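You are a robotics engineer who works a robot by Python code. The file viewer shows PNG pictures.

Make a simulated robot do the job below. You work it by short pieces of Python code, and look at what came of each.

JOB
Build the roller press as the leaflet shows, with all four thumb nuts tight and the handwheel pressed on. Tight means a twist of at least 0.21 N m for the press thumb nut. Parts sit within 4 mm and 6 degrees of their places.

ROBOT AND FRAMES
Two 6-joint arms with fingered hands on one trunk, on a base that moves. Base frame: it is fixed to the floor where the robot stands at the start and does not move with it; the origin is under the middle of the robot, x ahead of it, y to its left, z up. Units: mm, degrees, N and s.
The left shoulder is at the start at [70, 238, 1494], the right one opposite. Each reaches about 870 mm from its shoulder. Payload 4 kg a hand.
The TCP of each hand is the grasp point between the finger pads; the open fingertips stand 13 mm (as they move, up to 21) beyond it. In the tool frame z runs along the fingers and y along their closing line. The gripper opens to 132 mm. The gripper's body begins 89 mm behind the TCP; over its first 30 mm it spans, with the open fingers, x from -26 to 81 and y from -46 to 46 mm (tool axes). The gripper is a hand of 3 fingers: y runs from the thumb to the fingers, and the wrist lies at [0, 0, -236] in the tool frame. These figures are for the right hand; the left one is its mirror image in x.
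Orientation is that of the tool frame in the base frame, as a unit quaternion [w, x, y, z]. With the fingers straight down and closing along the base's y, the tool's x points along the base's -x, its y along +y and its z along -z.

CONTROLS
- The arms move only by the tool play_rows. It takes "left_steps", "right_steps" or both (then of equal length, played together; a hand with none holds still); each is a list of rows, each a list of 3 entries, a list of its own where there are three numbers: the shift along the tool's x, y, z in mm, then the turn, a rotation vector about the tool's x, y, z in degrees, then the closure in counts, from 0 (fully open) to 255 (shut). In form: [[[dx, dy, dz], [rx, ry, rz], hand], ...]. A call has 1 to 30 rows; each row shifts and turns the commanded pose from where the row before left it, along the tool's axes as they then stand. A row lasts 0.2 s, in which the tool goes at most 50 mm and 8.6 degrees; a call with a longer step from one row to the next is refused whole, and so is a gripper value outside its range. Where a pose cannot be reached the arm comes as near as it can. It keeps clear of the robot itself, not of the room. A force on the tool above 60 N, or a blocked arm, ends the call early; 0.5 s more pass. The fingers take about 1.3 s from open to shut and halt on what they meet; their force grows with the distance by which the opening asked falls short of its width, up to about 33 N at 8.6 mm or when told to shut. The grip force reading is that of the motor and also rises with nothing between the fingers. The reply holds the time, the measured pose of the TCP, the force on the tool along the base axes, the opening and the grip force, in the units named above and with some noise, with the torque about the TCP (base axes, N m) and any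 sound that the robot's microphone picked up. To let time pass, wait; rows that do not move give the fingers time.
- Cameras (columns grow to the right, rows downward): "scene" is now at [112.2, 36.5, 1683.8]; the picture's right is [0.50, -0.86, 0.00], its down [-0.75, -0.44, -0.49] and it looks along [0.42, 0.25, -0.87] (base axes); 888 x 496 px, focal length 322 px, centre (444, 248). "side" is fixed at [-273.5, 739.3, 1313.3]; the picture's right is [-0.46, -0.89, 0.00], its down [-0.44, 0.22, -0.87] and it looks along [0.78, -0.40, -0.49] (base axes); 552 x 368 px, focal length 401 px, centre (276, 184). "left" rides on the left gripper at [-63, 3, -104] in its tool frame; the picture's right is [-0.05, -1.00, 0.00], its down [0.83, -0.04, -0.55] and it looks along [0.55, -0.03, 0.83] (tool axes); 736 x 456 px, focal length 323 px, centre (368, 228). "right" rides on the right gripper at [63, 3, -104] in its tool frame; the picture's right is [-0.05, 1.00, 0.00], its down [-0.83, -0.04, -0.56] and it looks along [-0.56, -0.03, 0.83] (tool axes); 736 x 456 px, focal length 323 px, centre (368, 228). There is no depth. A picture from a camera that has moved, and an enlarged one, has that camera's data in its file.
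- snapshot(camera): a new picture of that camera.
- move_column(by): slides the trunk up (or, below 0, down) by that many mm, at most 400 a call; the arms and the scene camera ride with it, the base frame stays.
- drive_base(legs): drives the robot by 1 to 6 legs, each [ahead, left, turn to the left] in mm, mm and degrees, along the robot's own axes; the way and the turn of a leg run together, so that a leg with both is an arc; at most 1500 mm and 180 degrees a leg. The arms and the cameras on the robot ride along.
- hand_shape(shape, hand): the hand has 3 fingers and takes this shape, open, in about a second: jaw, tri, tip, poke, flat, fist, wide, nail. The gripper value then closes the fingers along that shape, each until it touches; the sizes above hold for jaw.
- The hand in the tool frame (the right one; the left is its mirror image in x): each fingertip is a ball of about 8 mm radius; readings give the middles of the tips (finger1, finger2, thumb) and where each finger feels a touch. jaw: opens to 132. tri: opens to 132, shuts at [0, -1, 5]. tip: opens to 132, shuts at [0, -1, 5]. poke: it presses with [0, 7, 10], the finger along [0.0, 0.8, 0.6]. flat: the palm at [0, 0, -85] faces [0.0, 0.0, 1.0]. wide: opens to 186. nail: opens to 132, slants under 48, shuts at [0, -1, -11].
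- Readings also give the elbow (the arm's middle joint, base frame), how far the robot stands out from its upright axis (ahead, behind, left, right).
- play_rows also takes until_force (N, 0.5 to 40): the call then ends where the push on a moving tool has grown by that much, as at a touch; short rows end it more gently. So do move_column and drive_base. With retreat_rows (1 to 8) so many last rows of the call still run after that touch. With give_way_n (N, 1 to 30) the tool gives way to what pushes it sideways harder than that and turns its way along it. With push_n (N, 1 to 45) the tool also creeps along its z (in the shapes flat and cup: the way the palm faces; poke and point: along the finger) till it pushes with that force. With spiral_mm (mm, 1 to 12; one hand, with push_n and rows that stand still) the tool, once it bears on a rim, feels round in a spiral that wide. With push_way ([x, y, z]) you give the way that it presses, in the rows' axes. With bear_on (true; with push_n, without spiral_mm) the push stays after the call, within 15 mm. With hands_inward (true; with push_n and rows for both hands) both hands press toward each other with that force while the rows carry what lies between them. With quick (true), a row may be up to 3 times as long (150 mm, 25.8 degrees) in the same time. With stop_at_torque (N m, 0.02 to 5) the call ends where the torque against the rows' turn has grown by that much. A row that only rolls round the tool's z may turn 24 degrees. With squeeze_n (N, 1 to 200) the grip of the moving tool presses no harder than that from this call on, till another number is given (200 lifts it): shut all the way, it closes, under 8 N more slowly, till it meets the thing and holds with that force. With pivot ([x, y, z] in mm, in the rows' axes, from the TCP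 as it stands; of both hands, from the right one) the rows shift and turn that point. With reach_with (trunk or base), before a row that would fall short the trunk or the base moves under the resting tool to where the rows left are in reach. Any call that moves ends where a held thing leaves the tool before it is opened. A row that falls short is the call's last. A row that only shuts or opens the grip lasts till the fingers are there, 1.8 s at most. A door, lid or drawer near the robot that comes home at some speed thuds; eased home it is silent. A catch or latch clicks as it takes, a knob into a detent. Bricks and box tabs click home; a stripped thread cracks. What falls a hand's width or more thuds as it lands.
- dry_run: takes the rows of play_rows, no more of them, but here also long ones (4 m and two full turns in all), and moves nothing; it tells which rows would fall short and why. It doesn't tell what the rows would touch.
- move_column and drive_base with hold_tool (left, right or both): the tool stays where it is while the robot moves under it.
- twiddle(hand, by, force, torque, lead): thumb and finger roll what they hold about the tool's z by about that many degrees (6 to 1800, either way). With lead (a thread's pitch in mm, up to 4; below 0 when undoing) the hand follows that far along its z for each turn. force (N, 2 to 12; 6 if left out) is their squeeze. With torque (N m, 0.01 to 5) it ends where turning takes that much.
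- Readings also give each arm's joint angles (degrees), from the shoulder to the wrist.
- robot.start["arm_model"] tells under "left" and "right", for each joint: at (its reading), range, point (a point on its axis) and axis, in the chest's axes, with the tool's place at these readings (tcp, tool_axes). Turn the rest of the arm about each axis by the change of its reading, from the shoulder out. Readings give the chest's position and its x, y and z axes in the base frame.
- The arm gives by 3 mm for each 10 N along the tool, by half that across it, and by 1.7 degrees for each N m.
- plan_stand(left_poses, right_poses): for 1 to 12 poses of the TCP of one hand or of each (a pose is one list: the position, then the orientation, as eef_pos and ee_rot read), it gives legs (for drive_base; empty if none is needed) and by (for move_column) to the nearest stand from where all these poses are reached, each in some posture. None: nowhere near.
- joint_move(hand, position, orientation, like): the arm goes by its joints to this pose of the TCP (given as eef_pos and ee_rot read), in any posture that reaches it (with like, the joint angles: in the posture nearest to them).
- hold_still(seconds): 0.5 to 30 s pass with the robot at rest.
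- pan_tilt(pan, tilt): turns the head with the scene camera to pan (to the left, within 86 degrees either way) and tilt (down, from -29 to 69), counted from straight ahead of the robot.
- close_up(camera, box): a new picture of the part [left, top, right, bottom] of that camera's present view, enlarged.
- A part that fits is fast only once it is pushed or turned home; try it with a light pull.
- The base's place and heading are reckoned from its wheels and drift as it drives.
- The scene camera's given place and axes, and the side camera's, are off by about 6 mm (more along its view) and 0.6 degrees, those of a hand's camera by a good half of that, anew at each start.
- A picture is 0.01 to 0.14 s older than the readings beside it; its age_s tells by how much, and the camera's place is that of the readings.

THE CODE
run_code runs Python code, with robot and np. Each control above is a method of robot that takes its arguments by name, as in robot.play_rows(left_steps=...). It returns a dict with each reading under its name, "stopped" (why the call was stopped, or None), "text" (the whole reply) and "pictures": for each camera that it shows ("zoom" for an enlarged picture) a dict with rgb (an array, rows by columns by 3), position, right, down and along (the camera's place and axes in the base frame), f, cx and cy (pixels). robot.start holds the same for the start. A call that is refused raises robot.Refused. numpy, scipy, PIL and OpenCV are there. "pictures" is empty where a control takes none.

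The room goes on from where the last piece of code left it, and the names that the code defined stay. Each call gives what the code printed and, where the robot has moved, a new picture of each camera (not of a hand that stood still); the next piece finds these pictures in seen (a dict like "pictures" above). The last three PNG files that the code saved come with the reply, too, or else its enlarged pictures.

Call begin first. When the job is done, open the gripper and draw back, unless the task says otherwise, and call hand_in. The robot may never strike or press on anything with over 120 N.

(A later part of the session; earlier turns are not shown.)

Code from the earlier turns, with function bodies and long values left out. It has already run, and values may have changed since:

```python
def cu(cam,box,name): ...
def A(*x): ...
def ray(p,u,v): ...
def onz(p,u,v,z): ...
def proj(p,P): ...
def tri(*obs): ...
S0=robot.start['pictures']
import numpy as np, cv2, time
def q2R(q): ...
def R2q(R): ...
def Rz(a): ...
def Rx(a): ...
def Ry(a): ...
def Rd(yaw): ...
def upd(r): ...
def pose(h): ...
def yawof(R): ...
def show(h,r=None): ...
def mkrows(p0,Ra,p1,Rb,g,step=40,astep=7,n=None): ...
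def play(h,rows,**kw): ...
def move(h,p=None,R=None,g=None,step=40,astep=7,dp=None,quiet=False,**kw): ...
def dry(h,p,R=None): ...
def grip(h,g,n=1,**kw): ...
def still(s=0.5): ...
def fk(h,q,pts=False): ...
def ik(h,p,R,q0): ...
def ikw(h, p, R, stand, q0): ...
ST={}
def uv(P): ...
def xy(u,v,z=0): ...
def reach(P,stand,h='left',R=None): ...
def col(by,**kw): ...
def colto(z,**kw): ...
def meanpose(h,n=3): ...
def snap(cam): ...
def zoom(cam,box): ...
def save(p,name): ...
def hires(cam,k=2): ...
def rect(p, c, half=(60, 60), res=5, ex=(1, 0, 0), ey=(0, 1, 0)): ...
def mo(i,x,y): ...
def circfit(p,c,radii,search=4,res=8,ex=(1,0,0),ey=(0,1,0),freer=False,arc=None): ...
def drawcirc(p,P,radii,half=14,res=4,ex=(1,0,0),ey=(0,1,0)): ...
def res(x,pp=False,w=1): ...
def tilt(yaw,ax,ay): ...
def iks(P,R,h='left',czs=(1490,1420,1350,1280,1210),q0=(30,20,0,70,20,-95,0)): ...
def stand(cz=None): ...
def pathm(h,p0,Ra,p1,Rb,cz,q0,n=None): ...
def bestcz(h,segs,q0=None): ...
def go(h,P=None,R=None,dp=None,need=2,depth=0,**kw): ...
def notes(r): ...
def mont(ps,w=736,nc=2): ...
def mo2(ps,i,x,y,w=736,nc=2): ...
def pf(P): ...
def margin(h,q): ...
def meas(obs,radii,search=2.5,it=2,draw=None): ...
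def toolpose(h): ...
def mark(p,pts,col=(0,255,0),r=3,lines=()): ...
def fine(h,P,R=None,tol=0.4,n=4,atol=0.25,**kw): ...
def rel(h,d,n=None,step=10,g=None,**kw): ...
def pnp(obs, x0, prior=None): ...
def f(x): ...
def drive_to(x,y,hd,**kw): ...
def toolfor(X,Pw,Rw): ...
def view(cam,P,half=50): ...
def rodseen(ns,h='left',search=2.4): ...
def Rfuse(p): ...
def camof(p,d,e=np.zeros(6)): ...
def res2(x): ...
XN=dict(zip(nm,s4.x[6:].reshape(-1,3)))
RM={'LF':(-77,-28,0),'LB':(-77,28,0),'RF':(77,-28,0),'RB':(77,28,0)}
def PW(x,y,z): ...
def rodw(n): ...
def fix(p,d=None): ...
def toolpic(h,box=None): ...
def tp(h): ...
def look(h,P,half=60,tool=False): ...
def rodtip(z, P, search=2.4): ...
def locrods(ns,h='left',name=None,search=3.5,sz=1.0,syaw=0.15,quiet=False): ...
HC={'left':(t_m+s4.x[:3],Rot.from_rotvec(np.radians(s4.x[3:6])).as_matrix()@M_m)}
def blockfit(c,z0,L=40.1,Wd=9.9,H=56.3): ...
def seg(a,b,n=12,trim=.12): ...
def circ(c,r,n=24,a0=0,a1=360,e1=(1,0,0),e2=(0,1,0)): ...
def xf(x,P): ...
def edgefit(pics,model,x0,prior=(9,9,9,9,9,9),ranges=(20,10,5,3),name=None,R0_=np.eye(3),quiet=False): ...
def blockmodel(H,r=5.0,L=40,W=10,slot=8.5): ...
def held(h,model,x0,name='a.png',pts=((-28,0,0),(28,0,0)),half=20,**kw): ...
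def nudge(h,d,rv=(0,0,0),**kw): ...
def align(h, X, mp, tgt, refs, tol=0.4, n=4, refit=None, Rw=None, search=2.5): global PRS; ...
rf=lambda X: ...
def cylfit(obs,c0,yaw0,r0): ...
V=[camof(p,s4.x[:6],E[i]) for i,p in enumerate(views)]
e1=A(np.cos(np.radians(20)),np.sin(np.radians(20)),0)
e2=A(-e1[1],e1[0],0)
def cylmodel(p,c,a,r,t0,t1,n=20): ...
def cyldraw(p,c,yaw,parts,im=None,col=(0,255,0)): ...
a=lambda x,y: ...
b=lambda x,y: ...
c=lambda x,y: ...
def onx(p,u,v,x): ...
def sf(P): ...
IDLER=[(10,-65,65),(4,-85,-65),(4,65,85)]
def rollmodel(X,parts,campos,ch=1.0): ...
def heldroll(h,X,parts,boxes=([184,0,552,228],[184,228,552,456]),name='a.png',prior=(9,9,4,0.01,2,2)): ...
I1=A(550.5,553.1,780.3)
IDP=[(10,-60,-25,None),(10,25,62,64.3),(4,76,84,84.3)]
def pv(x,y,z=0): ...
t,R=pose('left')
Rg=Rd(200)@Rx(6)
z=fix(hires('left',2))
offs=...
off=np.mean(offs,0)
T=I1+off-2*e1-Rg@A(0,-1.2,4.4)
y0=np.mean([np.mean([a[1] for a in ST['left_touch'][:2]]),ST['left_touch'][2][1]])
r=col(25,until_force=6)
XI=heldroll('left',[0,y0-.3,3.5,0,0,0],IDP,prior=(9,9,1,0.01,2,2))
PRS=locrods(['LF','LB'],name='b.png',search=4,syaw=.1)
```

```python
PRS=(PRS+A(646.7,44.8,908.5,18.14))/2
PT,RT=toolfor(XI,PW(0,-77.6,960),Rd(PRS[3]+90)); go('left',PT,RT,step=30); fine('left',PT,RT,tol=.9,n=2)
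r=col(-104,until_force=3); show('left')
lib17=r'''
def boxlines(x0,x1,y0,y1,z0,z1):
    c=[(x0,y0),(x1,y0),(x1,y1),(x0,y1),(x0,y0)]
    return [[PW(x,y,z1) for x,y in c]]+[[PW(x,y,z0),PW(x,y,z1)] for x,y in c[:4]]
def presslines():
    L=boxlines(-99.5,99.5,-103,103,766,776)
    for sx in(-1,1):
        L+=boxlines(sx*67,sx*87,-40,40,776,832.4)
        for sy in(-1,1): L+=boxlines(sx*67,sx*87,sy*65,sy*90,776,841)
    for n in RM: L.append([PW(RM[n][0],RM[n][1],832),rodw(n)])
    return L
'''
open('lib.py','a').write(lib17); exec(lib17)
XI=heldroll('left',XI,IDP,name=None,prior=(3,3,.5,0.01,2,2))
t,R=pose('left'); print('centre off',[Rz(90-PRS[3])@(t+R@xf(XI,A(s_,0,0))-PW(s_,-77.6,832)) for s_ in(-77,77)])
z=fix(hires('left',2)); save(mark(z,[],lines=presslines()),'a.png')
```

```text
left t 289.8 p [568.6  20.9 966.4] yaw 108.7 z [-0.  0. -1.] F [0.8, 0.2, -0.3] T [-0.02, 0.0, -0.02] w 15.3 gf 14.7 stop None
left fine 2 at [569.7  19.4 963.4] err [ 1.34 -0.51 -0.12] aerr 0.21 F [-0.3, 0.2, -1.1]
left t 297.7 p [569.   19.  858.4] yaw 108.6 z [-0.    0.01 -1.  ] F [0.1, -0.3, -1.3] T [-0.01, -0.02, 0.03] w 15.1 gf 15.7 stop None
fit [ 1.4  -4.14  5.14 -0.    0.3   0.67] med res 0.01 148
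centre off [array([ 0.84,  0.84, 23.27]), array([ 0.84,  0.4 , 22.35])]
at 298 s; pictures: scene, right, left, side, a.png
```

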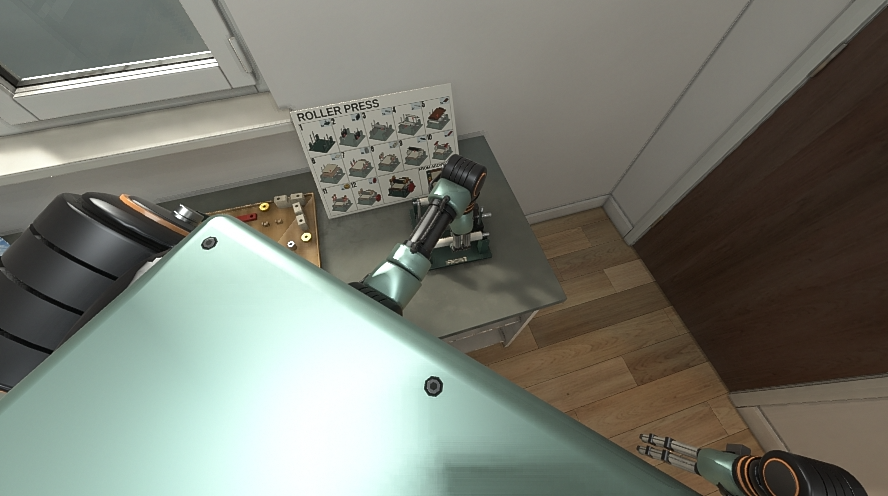

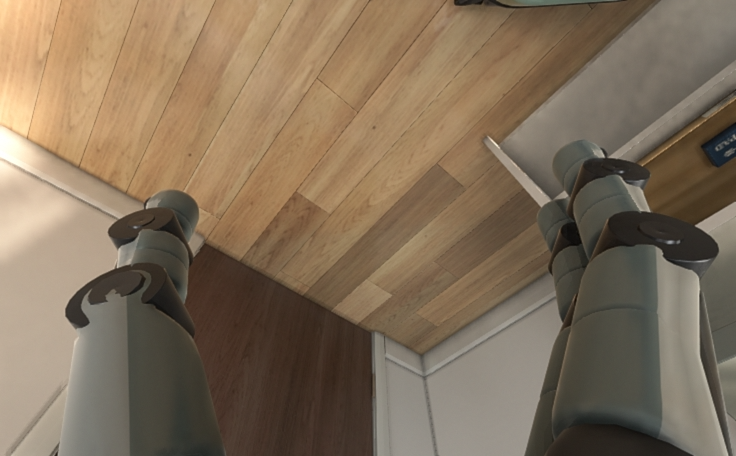

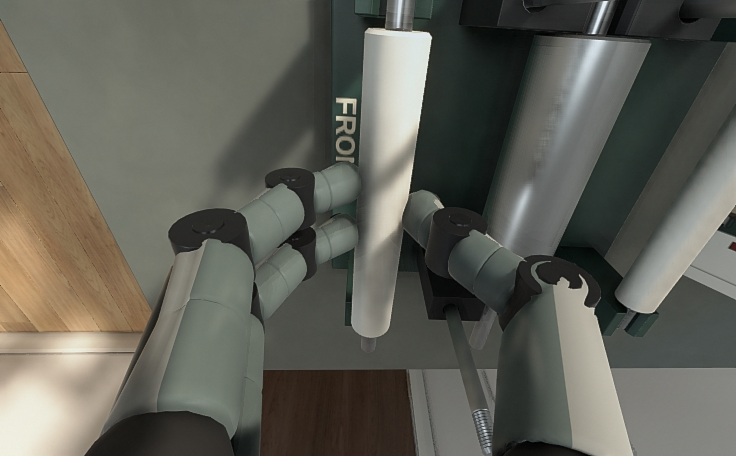

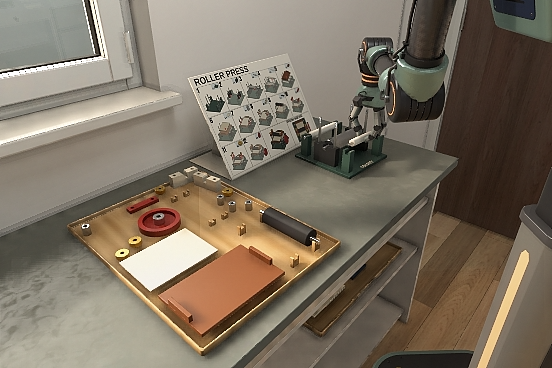

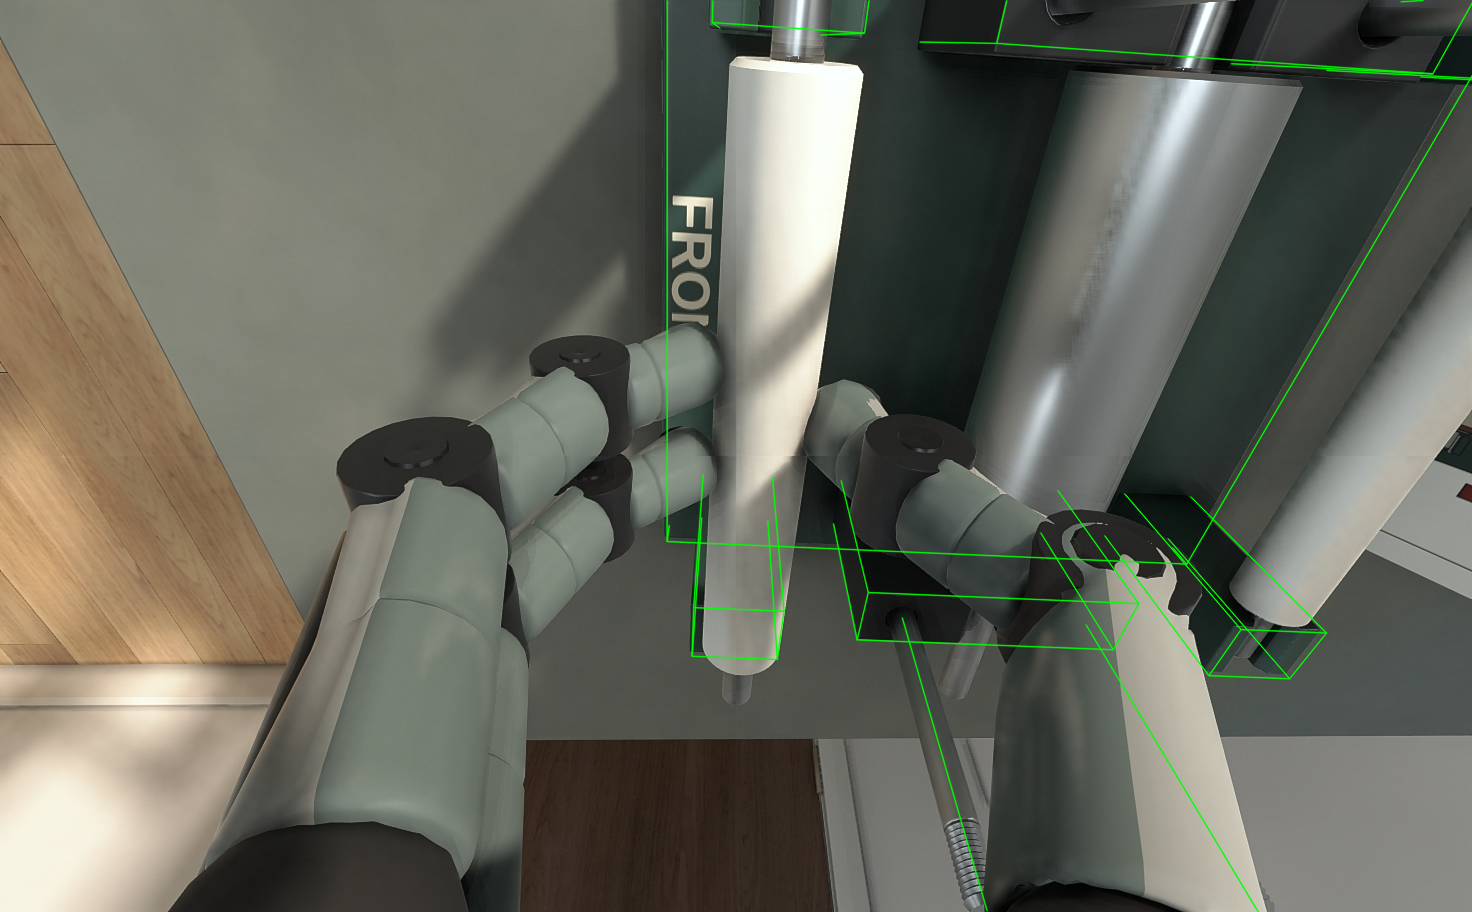

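```python
r=col(-8,until_force=2.5)
if not r['stopped']: r=rel('left',[0,0,-19.5],step=1.5,until_force=2.5)
t,R=pose('left'); dz=(t+R@XI[:3]-PW(0,-77.6,832))[2]; print(dz)
if dz<3:
    grip('left',185); col(110); go('left',dp=[0,0,40]); grip('left',0)
    go('left',PW(0,-30,1000),Rd(PRS[3]+180)); 
    z=fix(hires('left',2)); PRS=locrods(['LF','RF'],search=3)
    im=cyldraw(z,PW(0,-77.6,831.5),PRS[3]-90,IDLER); im=cyldraw(z,PW(0,77.6,831.5),PRS[3]-90,IDLER,im); save(im,'a.png')
save(view('side',PW(0,0,830),90),'b.png')
```

```text
>> stopped in row 10 (left hand): the force on the tool changed by as much as was asked; the commanded pose now lies on the row's line, as far along as the tool got
left t 301.3 p [567.4  19.9 839.3] yaw 108.6 z [-0.    0.01 -1.  ] F [-0.8, -0.8, -1.2] T [-0.03, 0.02, 0.02] w 15.2 gf 15.3 stop stopped in row 10 (left hand): the force on the tool changed by as much as was asked; the commanded pose now lies on the row's line, as far along as the tool got
3.7065521520611355
at 301 s; pictures: scene, right, left, side, b.png
```

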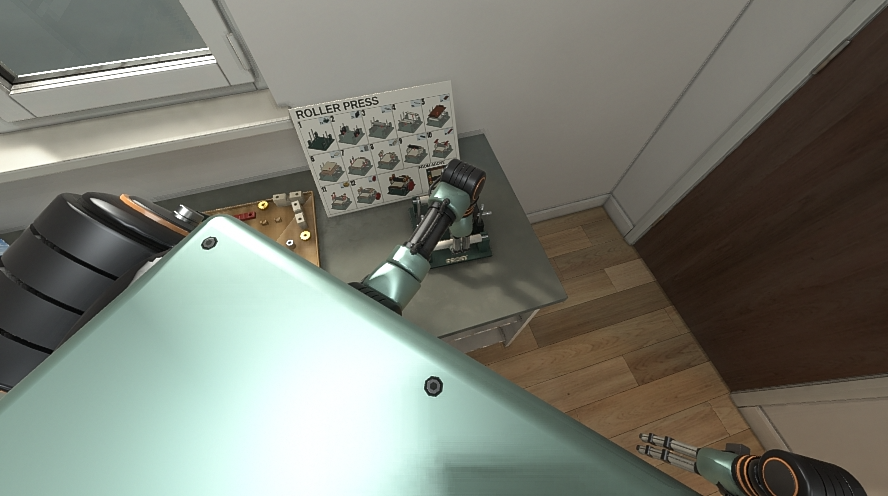

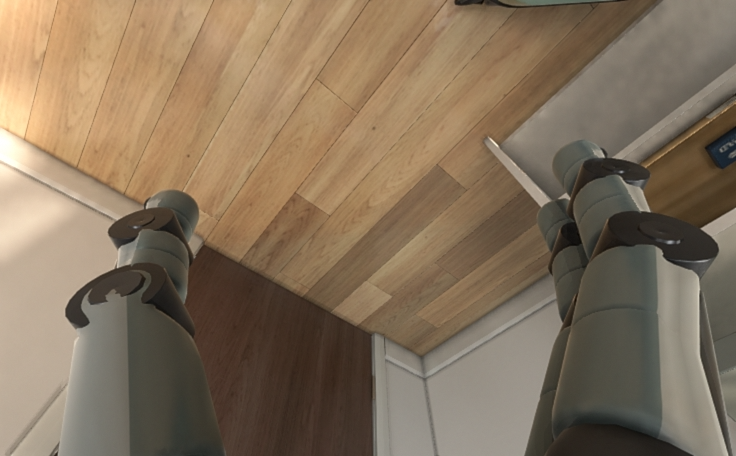

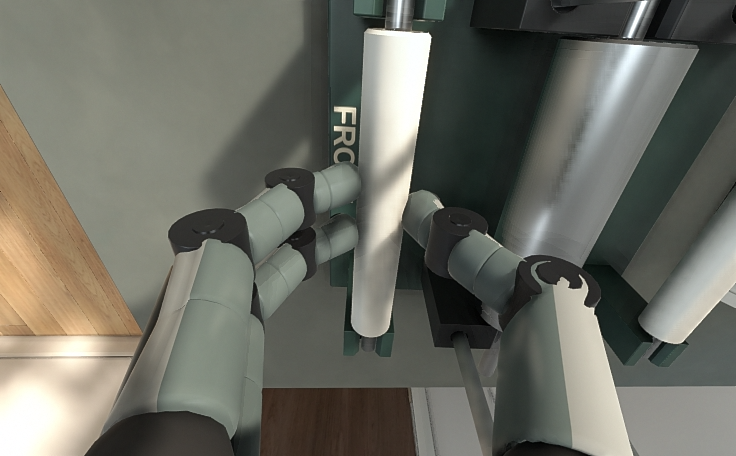

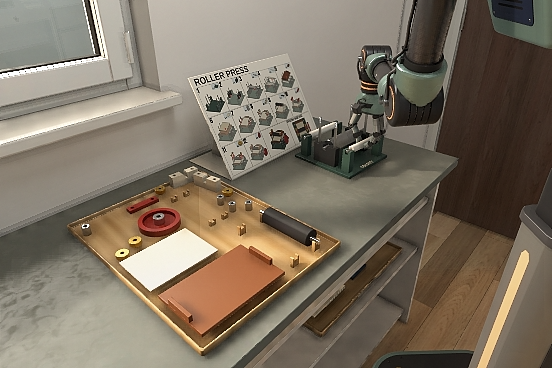

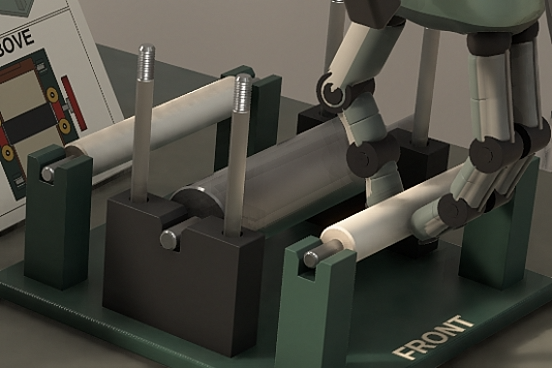

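```python
r=rel('left',[0,0,-4],step=1,until_force=3)
grip('left',185); col(110); go('left',dp=[0,0,40]); grip('left',0)
go('left',PW(0,-30,1000),Rd(PRS[3]+180)); 
z=fix(hires('left',2)); PRS=locrods(['LF','RF'],search=3)
im=cyldraw(z,PW(0,-77.6,831),PRS[3]-90,IDLER); im=cyldraw(z,PW(0,77.6,831),PRS[3]-90,IDLER,im); save(im,'a.png')
save(view('side',PW(0,0,830),90),'b.png')
```

```text
left t 302.6 p [568.9  20.2 836.8] yaw 108.6 z [-0.    0.01 -1.  ] F [-0.2, -1.3, 0.2] T [-0.03, -0.02, 0.02] w 15.2 gf 15.1 stop None
left t 303.7 p [568.9  20.  836.4] yaw 108.6 z [-0.    0.01 -1.  ] F [-0.3, -0.2, 0.5] T [-0.02, 0.02, 0.0] w 36.2 gf 0.1 stop None
left t 306.4 p [568.3  20.2 985.3] yaw 108.6 z [-0.    0.01 -1.  ] F [0.5, 0.6, 0.2] T [0.0, 0.02, 0.04] w 35.5 gf 0.0 stop None
left t 307.8 p [568.3  20.1 985.1] yaw 108.7 z [-0.    0.01 -1.  ] F [0.1, -0.3, -0.1] T [0.0, 0.0, 0.0] w 131.6 gf 0.2 stop None
left t 310.9 p [618.2  34.8 999.7] yaw -161.5 z [-0.01 -0.01 -1.  ] F [-0.4, -0.4, 0.2] T [0.0, -0.04, 0.02] w 131.7 gf 0.0 stop None
press [646.81  43.36 907.42  18.3 ] shift [ 0.55 -0.45 -0.22  0.16] res [ 0.   0.3 -0.  -0.3 -0.2  1.1]
at 311 s; pictures: scene, right, left, side, a.png, b.png
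```

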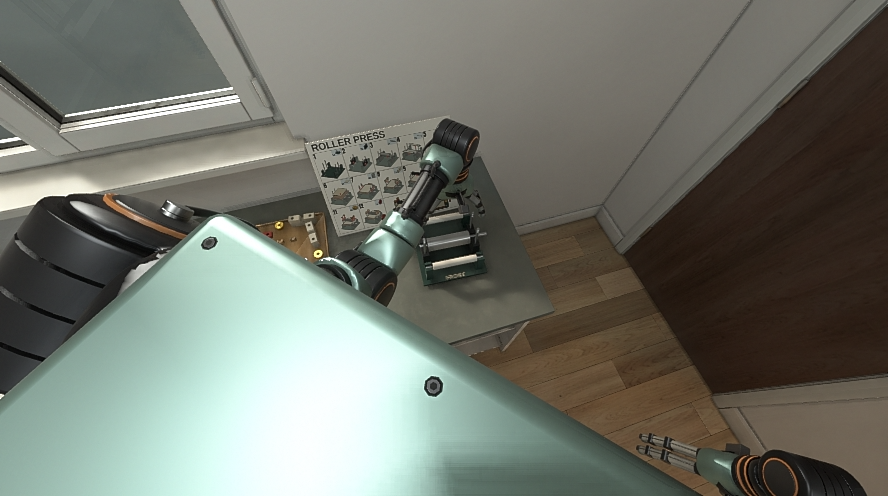

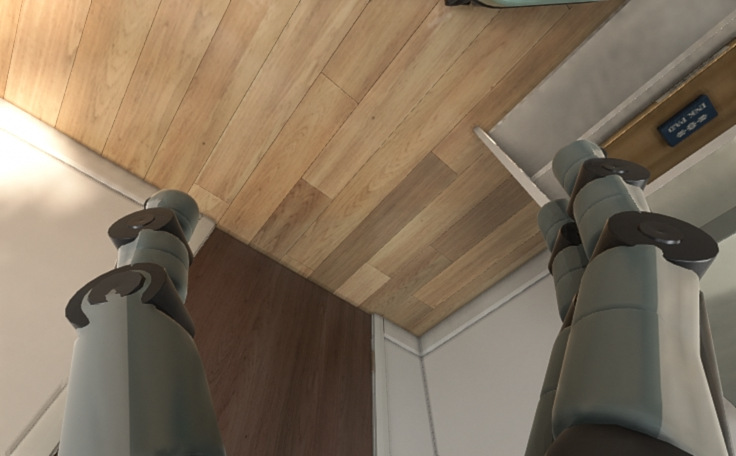

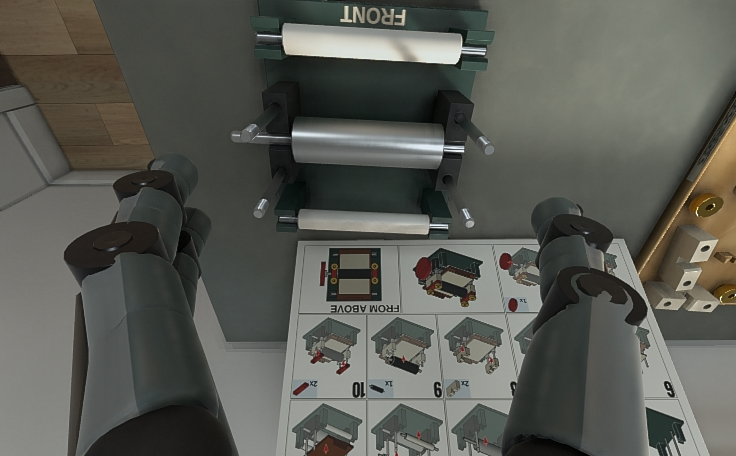

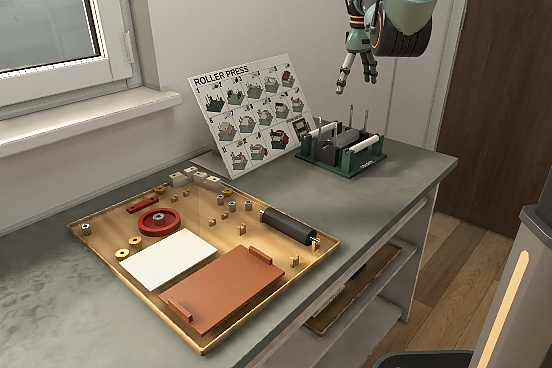

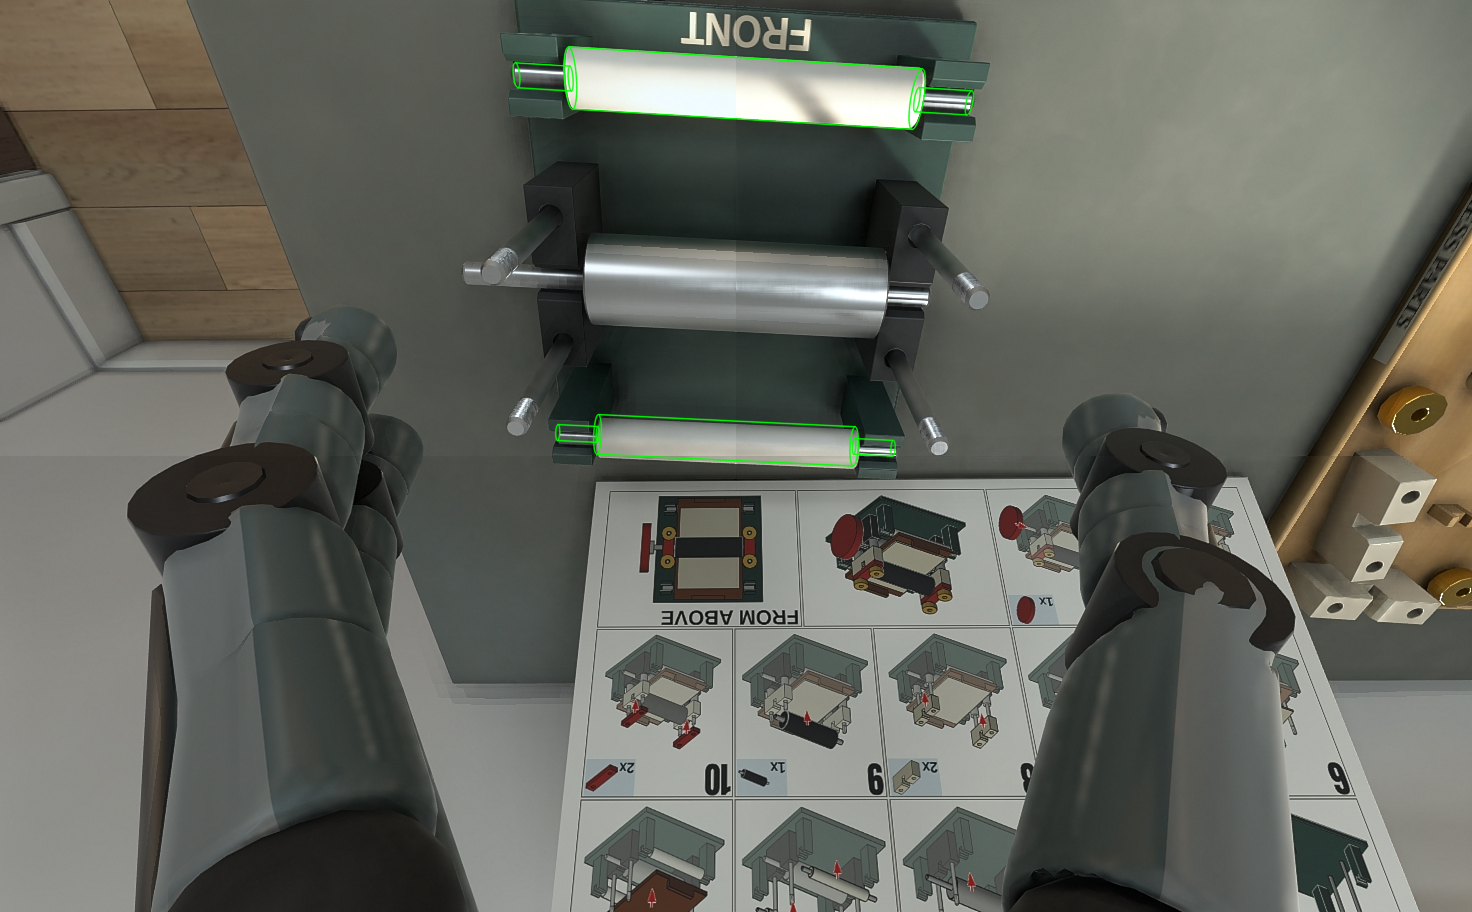

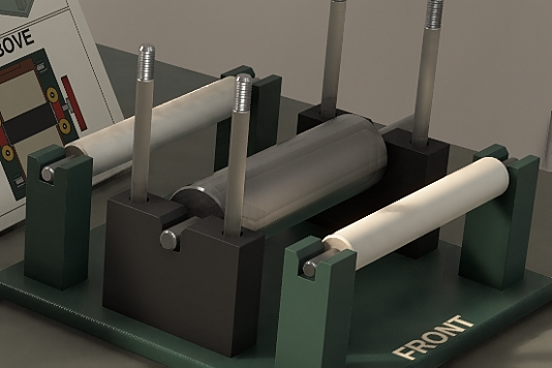

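```python
print('chair feet (u,v)',uv(onz(S0['left'],235,281,0)),uv(onz(S0['left'],289,324,0)),'cabinet',uv(onz(S0['left'],362,365,0)),uv(onz(S0['left'],660,320,0)))
go('left',[570,170,1000],Rd(215))
drive_to(-75,310,-2); show('left')
BC=A(265.1,577.9,788.4)
bs=[]
for P,R in [(BC+A(30,20,140),Rd(200)),(BC+A(0,0,120),Rd(290))]:
    go('left',P,R); bs.append(fix(hires('left',2))); print(ST['left_joint angles'])
save(bs[0],'a.png'); save(bs[1],'b.png')
```

```text
chair feet (u,v) [-269.73 1282.03    0.  ] [-647.25 1169.1     0.  ] cabinet [-1137.05   908.29     0.  ] [-1259.11  -782.69     0.  ]
left t 312.3 p [ 569.1  171.1 1002.3] yaw -145.2 z [ 0.01 -0.   -1.  ] F [0.7, 0.6, 0.1] T [0.02, -0.01, 0.0] w 131.7 gf 0.1 stop None
base [-84.6, 321.9, -1.8] None
left t 315.9 p [ 348.2  656.3 1001.4] yaw -121.8 z [ 0.01  0.   -1.  ] F [0.0, -0.3, -0.4] T [0.0, -0.02, 0.01] w 131.7 gf 0.0 stop None
left t 317.6 p [294.8 597.  927.1] yaw -159.8 z [ 0.  0. -1.] F [0.2, -0.5, 0.3] T [0.0, 0.02, -0.03] w 131.7 gf 0.1 stop None
[-8.7, 10.2, 0.0, 104.3, 10.1, -95.3, -65.5]
left t 320.6 p [267.6 578.3 910.2] yaw -70.2 z [-0.  0. -1.] F [-0.2, -0.4, 0.5] T [0.01, 0.0, -0.01] w 131.7 gf 0.0 stop None
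[-13.6, 5.9, 0.0, 105.9, 5.5, -92.3, 23.4]
at 321 s; pictures: scene, right, left, side, a.png, b.png
```

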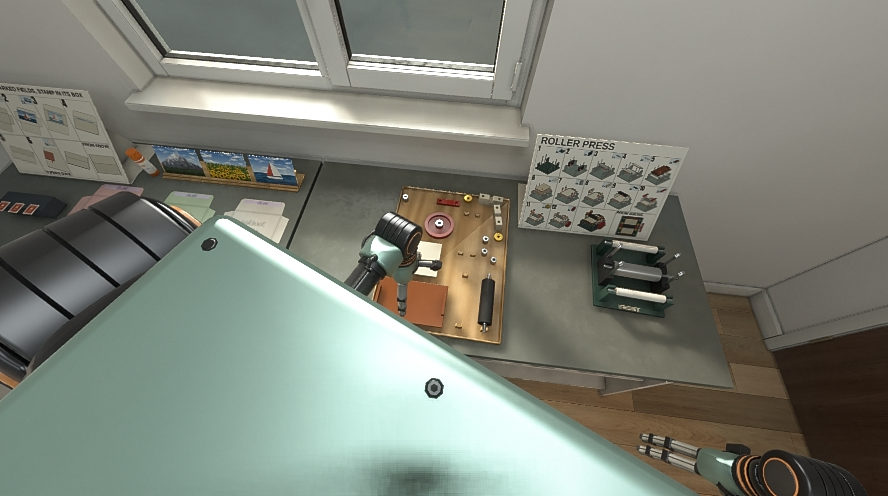

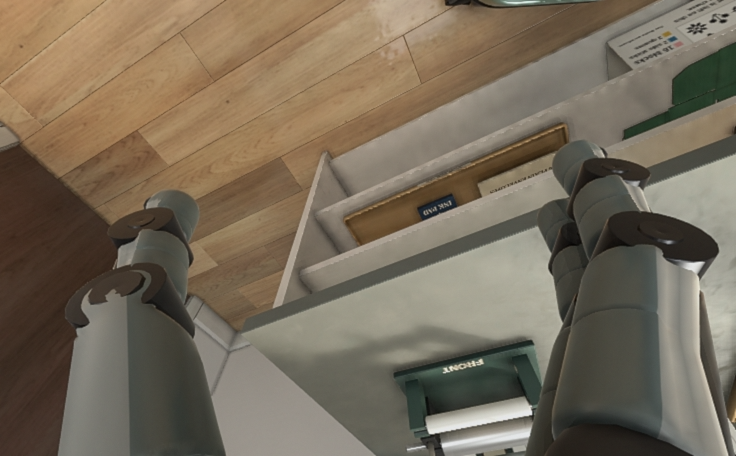

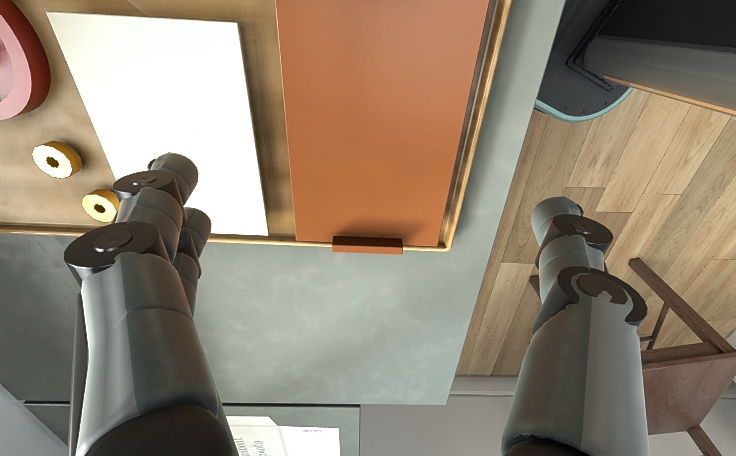

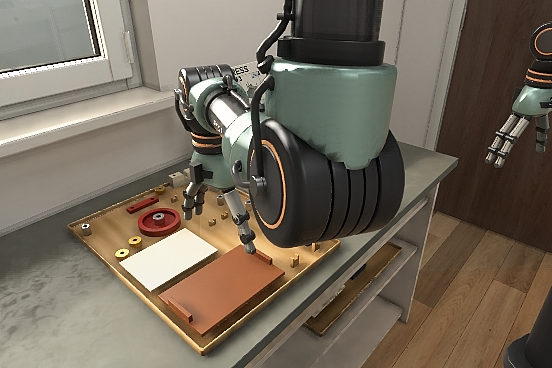

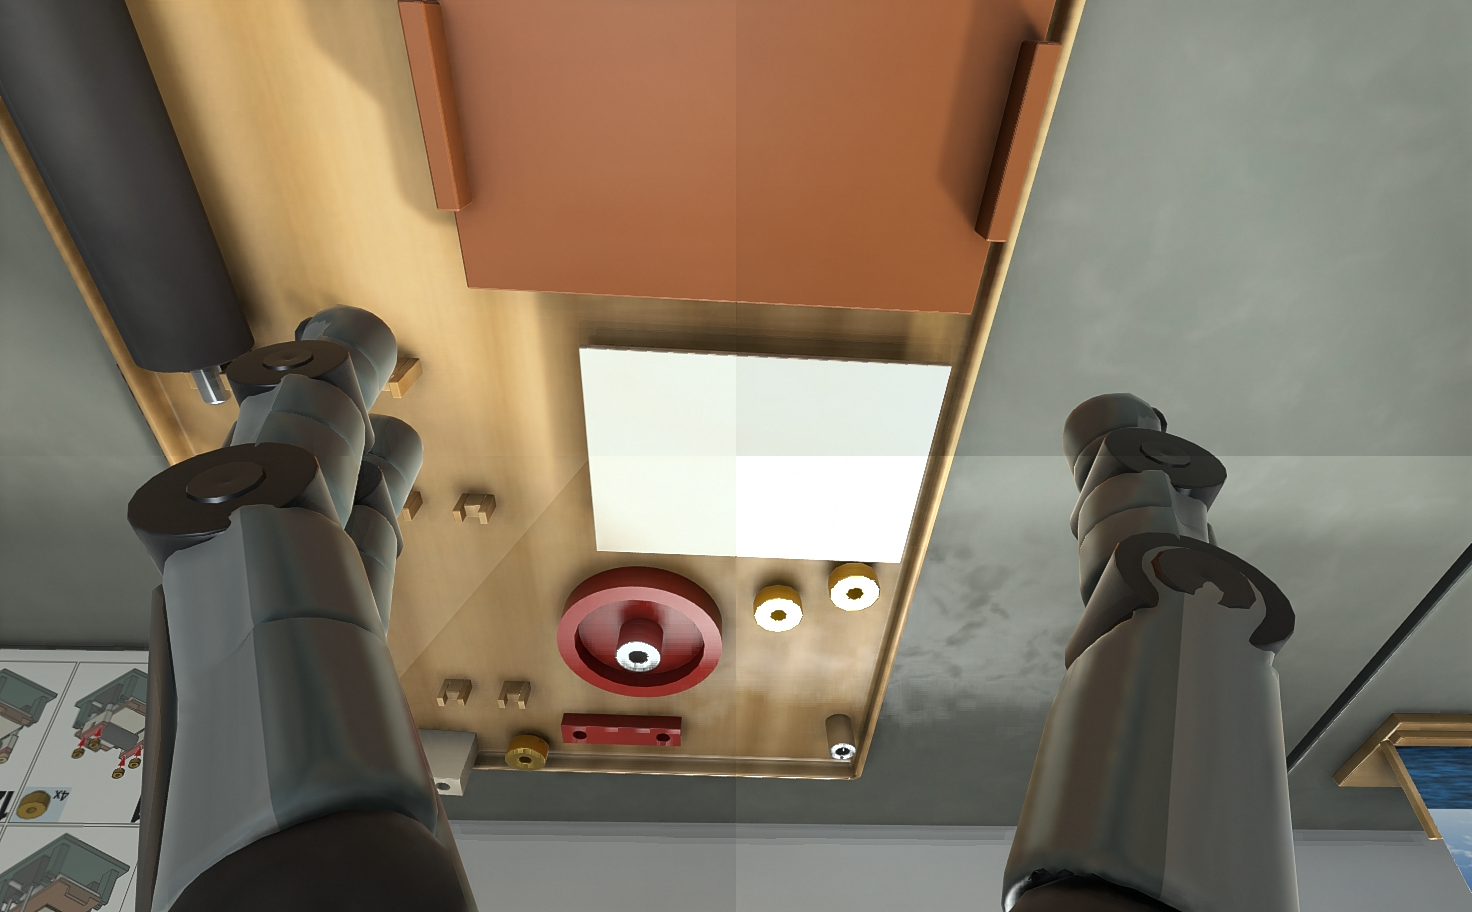

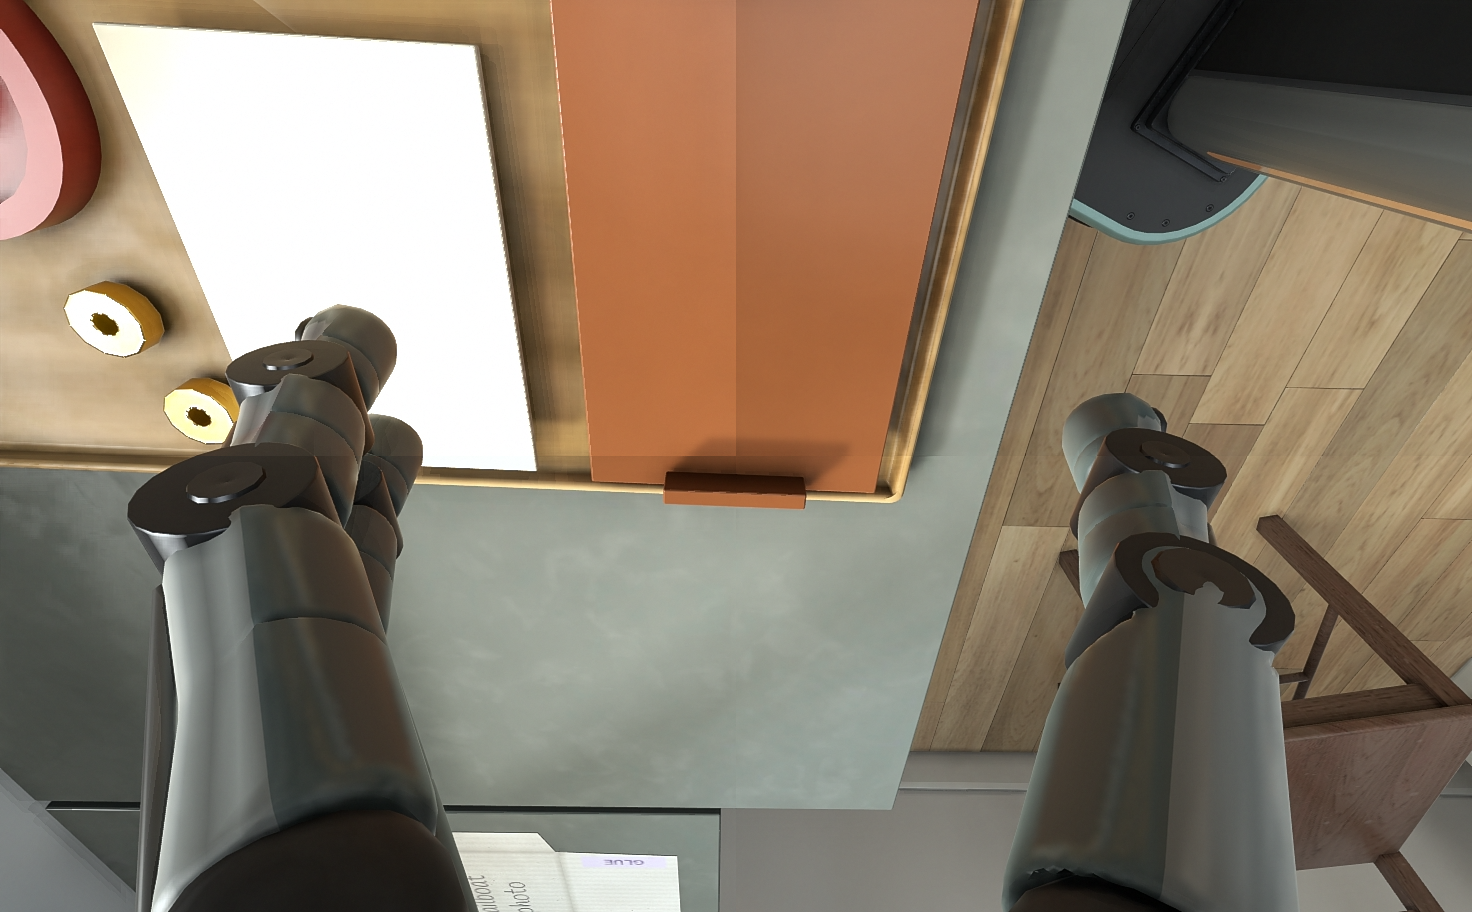

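```python
a_,b_=bs
def ef(P): return A(np.array(P)@e1,np.array(P)@e2,P[2])
for n,o in [('bed far left',[(a_,971,313),(b_,592,482)]),('tab L far outer top',[(a_,1005,241),(b_,665,504)]),('tab L near outer top',[(a_,1060,43),(b_,805,508)]),('sheet near right',[(a_,580,348),(b_,477,44)]),('sheet near left',[(a_,951,367),(b_,536,471)]),('sheet far right',[(a_,597,551),(b_,93,23)]),('nut2',[(a_,778,615),(b_,105,323)])]:
    P,e=tri(*o); print(n,ef(P),e)
for n,p,u in [('bed far R',a_,(468,288)),('bed far L',a_,(971,313)),('bed far L',b_,(592,482)),('bed near L',b_,(876,492)),('far edge',b_,(551,0)),('near edge',b_,(976,0)),('sheet FL',a_,(899,562)),('sheet FR',a_,(597,551)),('sheet NL',a_,(951,367)),('sheet NR',a_,(580,348))]: print(n,ef(onz(p,*u,788.4)))
for z in(776,780): print('rim',z,ef(onz(b_,961,200,z)),ef(onz(b_,968,200,z)),ef(onz(b_,976,200,z)))
print(ef(XN['nut2']),ef(XN['nut1']),ef(XN['hub']))
# from the earlier calibrated views
c=lambda x,y:(V[6],900+x,y); d=lambda x,y:(V[0],950+x,900+y)
for n,o in [('bed FR top',[c(449,214),d(620,293)]),('bed FR bot',[c(453,232),d(618,270)]),('sheet NR top',[c(671,398),d(425,285)]),('strap corner top',[c(1157,292),d(240,453)]),('strap corner bot',[c(1135,307),d(245,427)])]:
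    P,e=tri(*o); print(n,ef(P),e)
save(cv2.resize(V[0]['rgb'][1080:1260,1250:1540],None,fx=3,fy=3),'a.png')
```

```text
bed far left [507.91 555.81 785.88] [1.72 1.72]
tab L far outer top [474.66 554.62 801.47] [1.27 1.27]
tab L near outer top [415.33 554.92 800.46] [1.14 1.14]
sheet near right [534.45 394.48 776.28] [0.33 0.33]
sheet near left [534.39 555.59 779.85] [1.29 1.29]
sheet far right [650.35 394.35 778.04] [0.73 0.73]
nut2 [696.3  494.57 776.36] [1.13 1.13]
bed far R [505.39 355.76 788.4 ]
bed far L [505.25 553.98 788.4 ]
bed far L [508.93 555.03 788.4 ]
bed near L [383.85 554.55 788.4 ]
far edge [507.38 382.34 788.4 ]
near edge [384.65 376.65 788.4 ]
sheet FL [639.37 551.03 788.4 ]
sheet FR [639.9  396.77 788.4 ]
sheet NL [529.07 551.62 788.4 ]
sheet NR [528.52 397.26 788.4 ]
rim 776 [371.58 433.73 776.  ] [369.1  433.62 776.  ] [366.27 433.48 776.  ]
rim 780 [372.94 432.93 780.  ] [370.5  432.82 780.  ] [367.72 432.69 780.  ]
[691.2  492.58 781.72] [671.91 532.83 781.82] [719.93 413.9  790.75]
bed FR top [508.1  353.37 790.83] [0.38 0.38]
bed FR bot [508.2  353.41 783.14] [0.26 0.26]
sheet NR top [534.17 393.02 784.78] [0.2 0.2]
strap corner top [509.63 480.95 777.48] [0.33 0.33]
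strap corner bot [509.69 480.99 768.61] [0.43 0.43]
at 321 s; pictures: a.png
```

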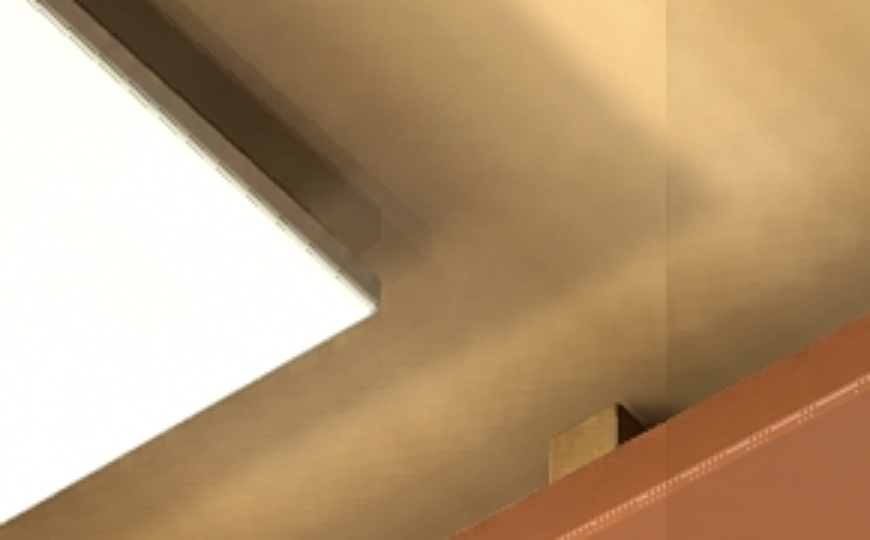

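```python
BEDW,BEDL=61.2,100
T=446.6*e1+453*e2+A(0,0,791.5)
fine('left',T+A(0,0,40),Rd(289.9),tol=.9,n=2)
def bedmodel(W=61.2,L=100):
    return [seg((-70,s*W,0),(-30,s*W,0),10) for s in(-1,1)]+[seg((35,s*W,0),(L,s*W,0),14) for s in(-1,1)]+[seg((L,35,0),(L,W,0),6),seg((L,-35,0),(L,-W,0),6),seg((L,-30,-14),(L,30,-14),12),seg((L-8,-30,0),(L-8,30,0),10)]
t,R=pose('left'); X0=np.r_[R.T@(T-A(0,0,.7)-t),0,0,0]
zt=hires('left',2); zt['position']=HC['left'][0].copy(); zt['right'],zt['down'],zt['along']=HC['left'][1].T; zt['cam']=None
XB=edgefit([zt],bedmodel(),X0,prior=(9,9,9,.2,.2,2),name='a.png',ranges=(15,8,4,3)); print(X0)
```

```text
left fine 2 at [264.2 578.5 831.2] err [-0.53  0.07 -0.3 ] aerr 0.13 F [-0.4, 0.1, -0.4]
fit [-0.09 -1.44 42.43 -0.01  0.39  0.06] med res 0.49 82
[-0.18  0.43 40.4   0.    0.    0.  ]
at 322 s; pictures: scene, left, side, a.png
```

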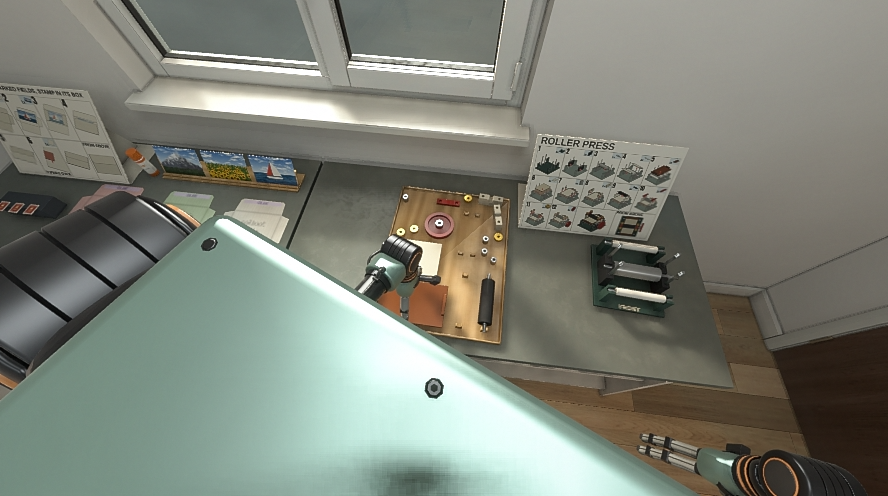

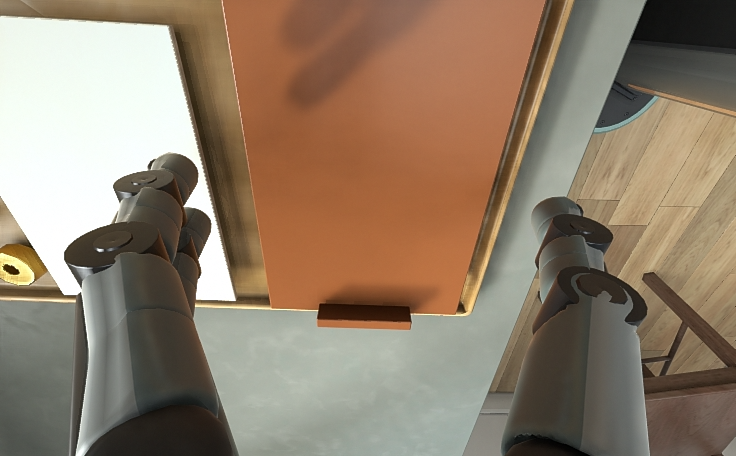

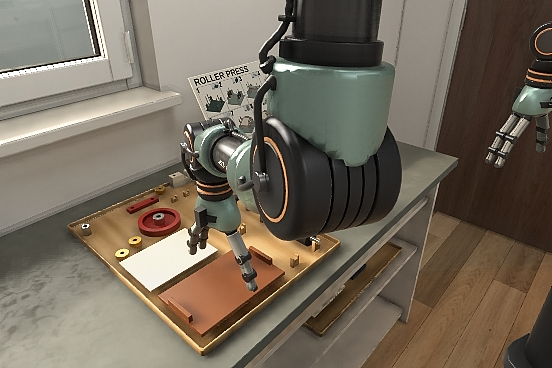

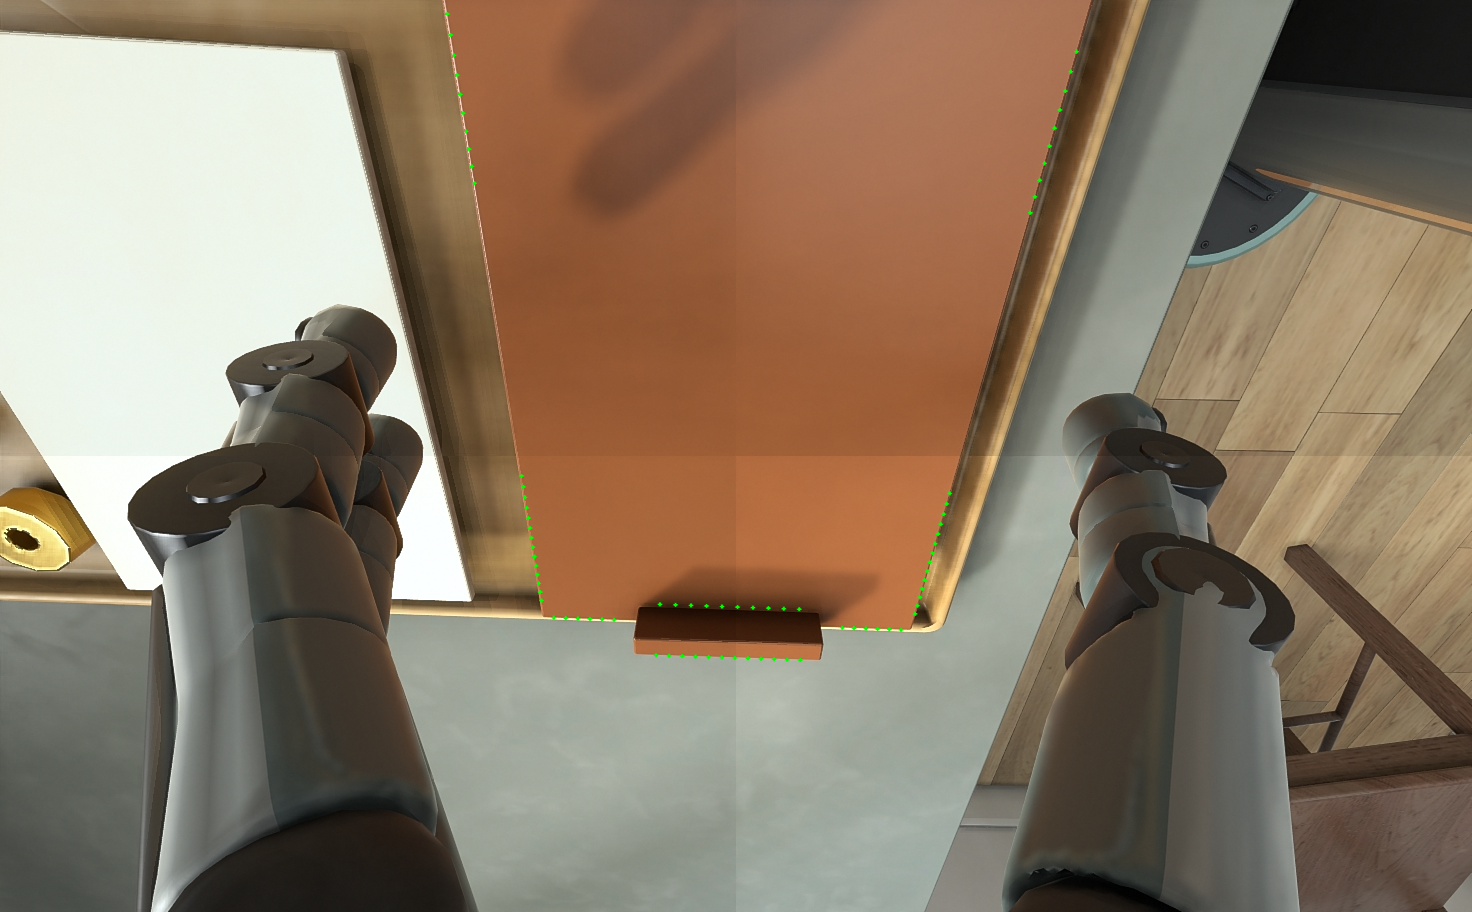

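```python
grip('left',60,n=2,squeeze_n=20)
col(-18)
r=rel('left',[0,0,-15],step=0.7,until_force=2); print(ST['left_fingertips'],ST.get('left_touch'))
still(.5); print(ST['left_mean force'],ST.get('left_touch'))
def toolhires(h,k=2):
    zt=hires(h,k); zt['position']=HC[h][0].copy(); zt['right'],zt['down'],zt['along']=HC[h][1].T; zt['cam']=None; return zt
zt=toolhires('left')
for W in(60,61,62): XB=edgefit([zt],bedmodel(W),[0,-1.4,13,0,0,0],prior=(9,9,9,.2,.2,2),name='a.png',ranges=(25,15,8,4,3))
```

```text
left t 323.8 p [264.2 578.7 831.3] yaw -70.0 z [ 0. -0. -1.] F [-0.5, 0.2, 0.1] T [0.0, 0.01, 0.0] w 97.8 gf 0.1 stop None
  >> stopped in row 22 (left hand): the force on the tool changed by as much as was asked; the commanded pose now lies on the row's line, as far along as the tool got
left t 329.6 p [264.9 577.1 800.2] yaw -70.2 z [ 0. -0. -1.] F [-1.1, -0.5, 2.2] T [0.07, -0.1, -0.02] w 101.4 gf 0.1 stop stopped in row 22 (left hand): the force on the tool changed by as much as was asked; the commanded pose now lies on the row's line, as far along as the tool got
[[-12.2, 59.3, 5.6], [11.6, 59.0, 4.8], [-0.3, -58.4, 4.1]] [[-10.9, 58.6, 13.4], [12.0, 59.4, 12.1], [0.2, -59.0, 11.9]]
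[0.03, 0.21, 2.83] [[-11.3, 57.7, 12.9], [12.1, 57.4, 13.5], [-0.6, -60.1, 13.0]]
fit [-2.87 -2.14  8.82 -0.    0.18  0.21] med res 0.48 81
fit [-0.09 -2.23 10.75  0.    0.19  0.21] med res 0.48 82
fit [ 2.62 -2.35 12.63  0.01  0.22  0.2 ] med res 0.46 82
at 330 s; pictures: scene, right, left, side, a.png
```

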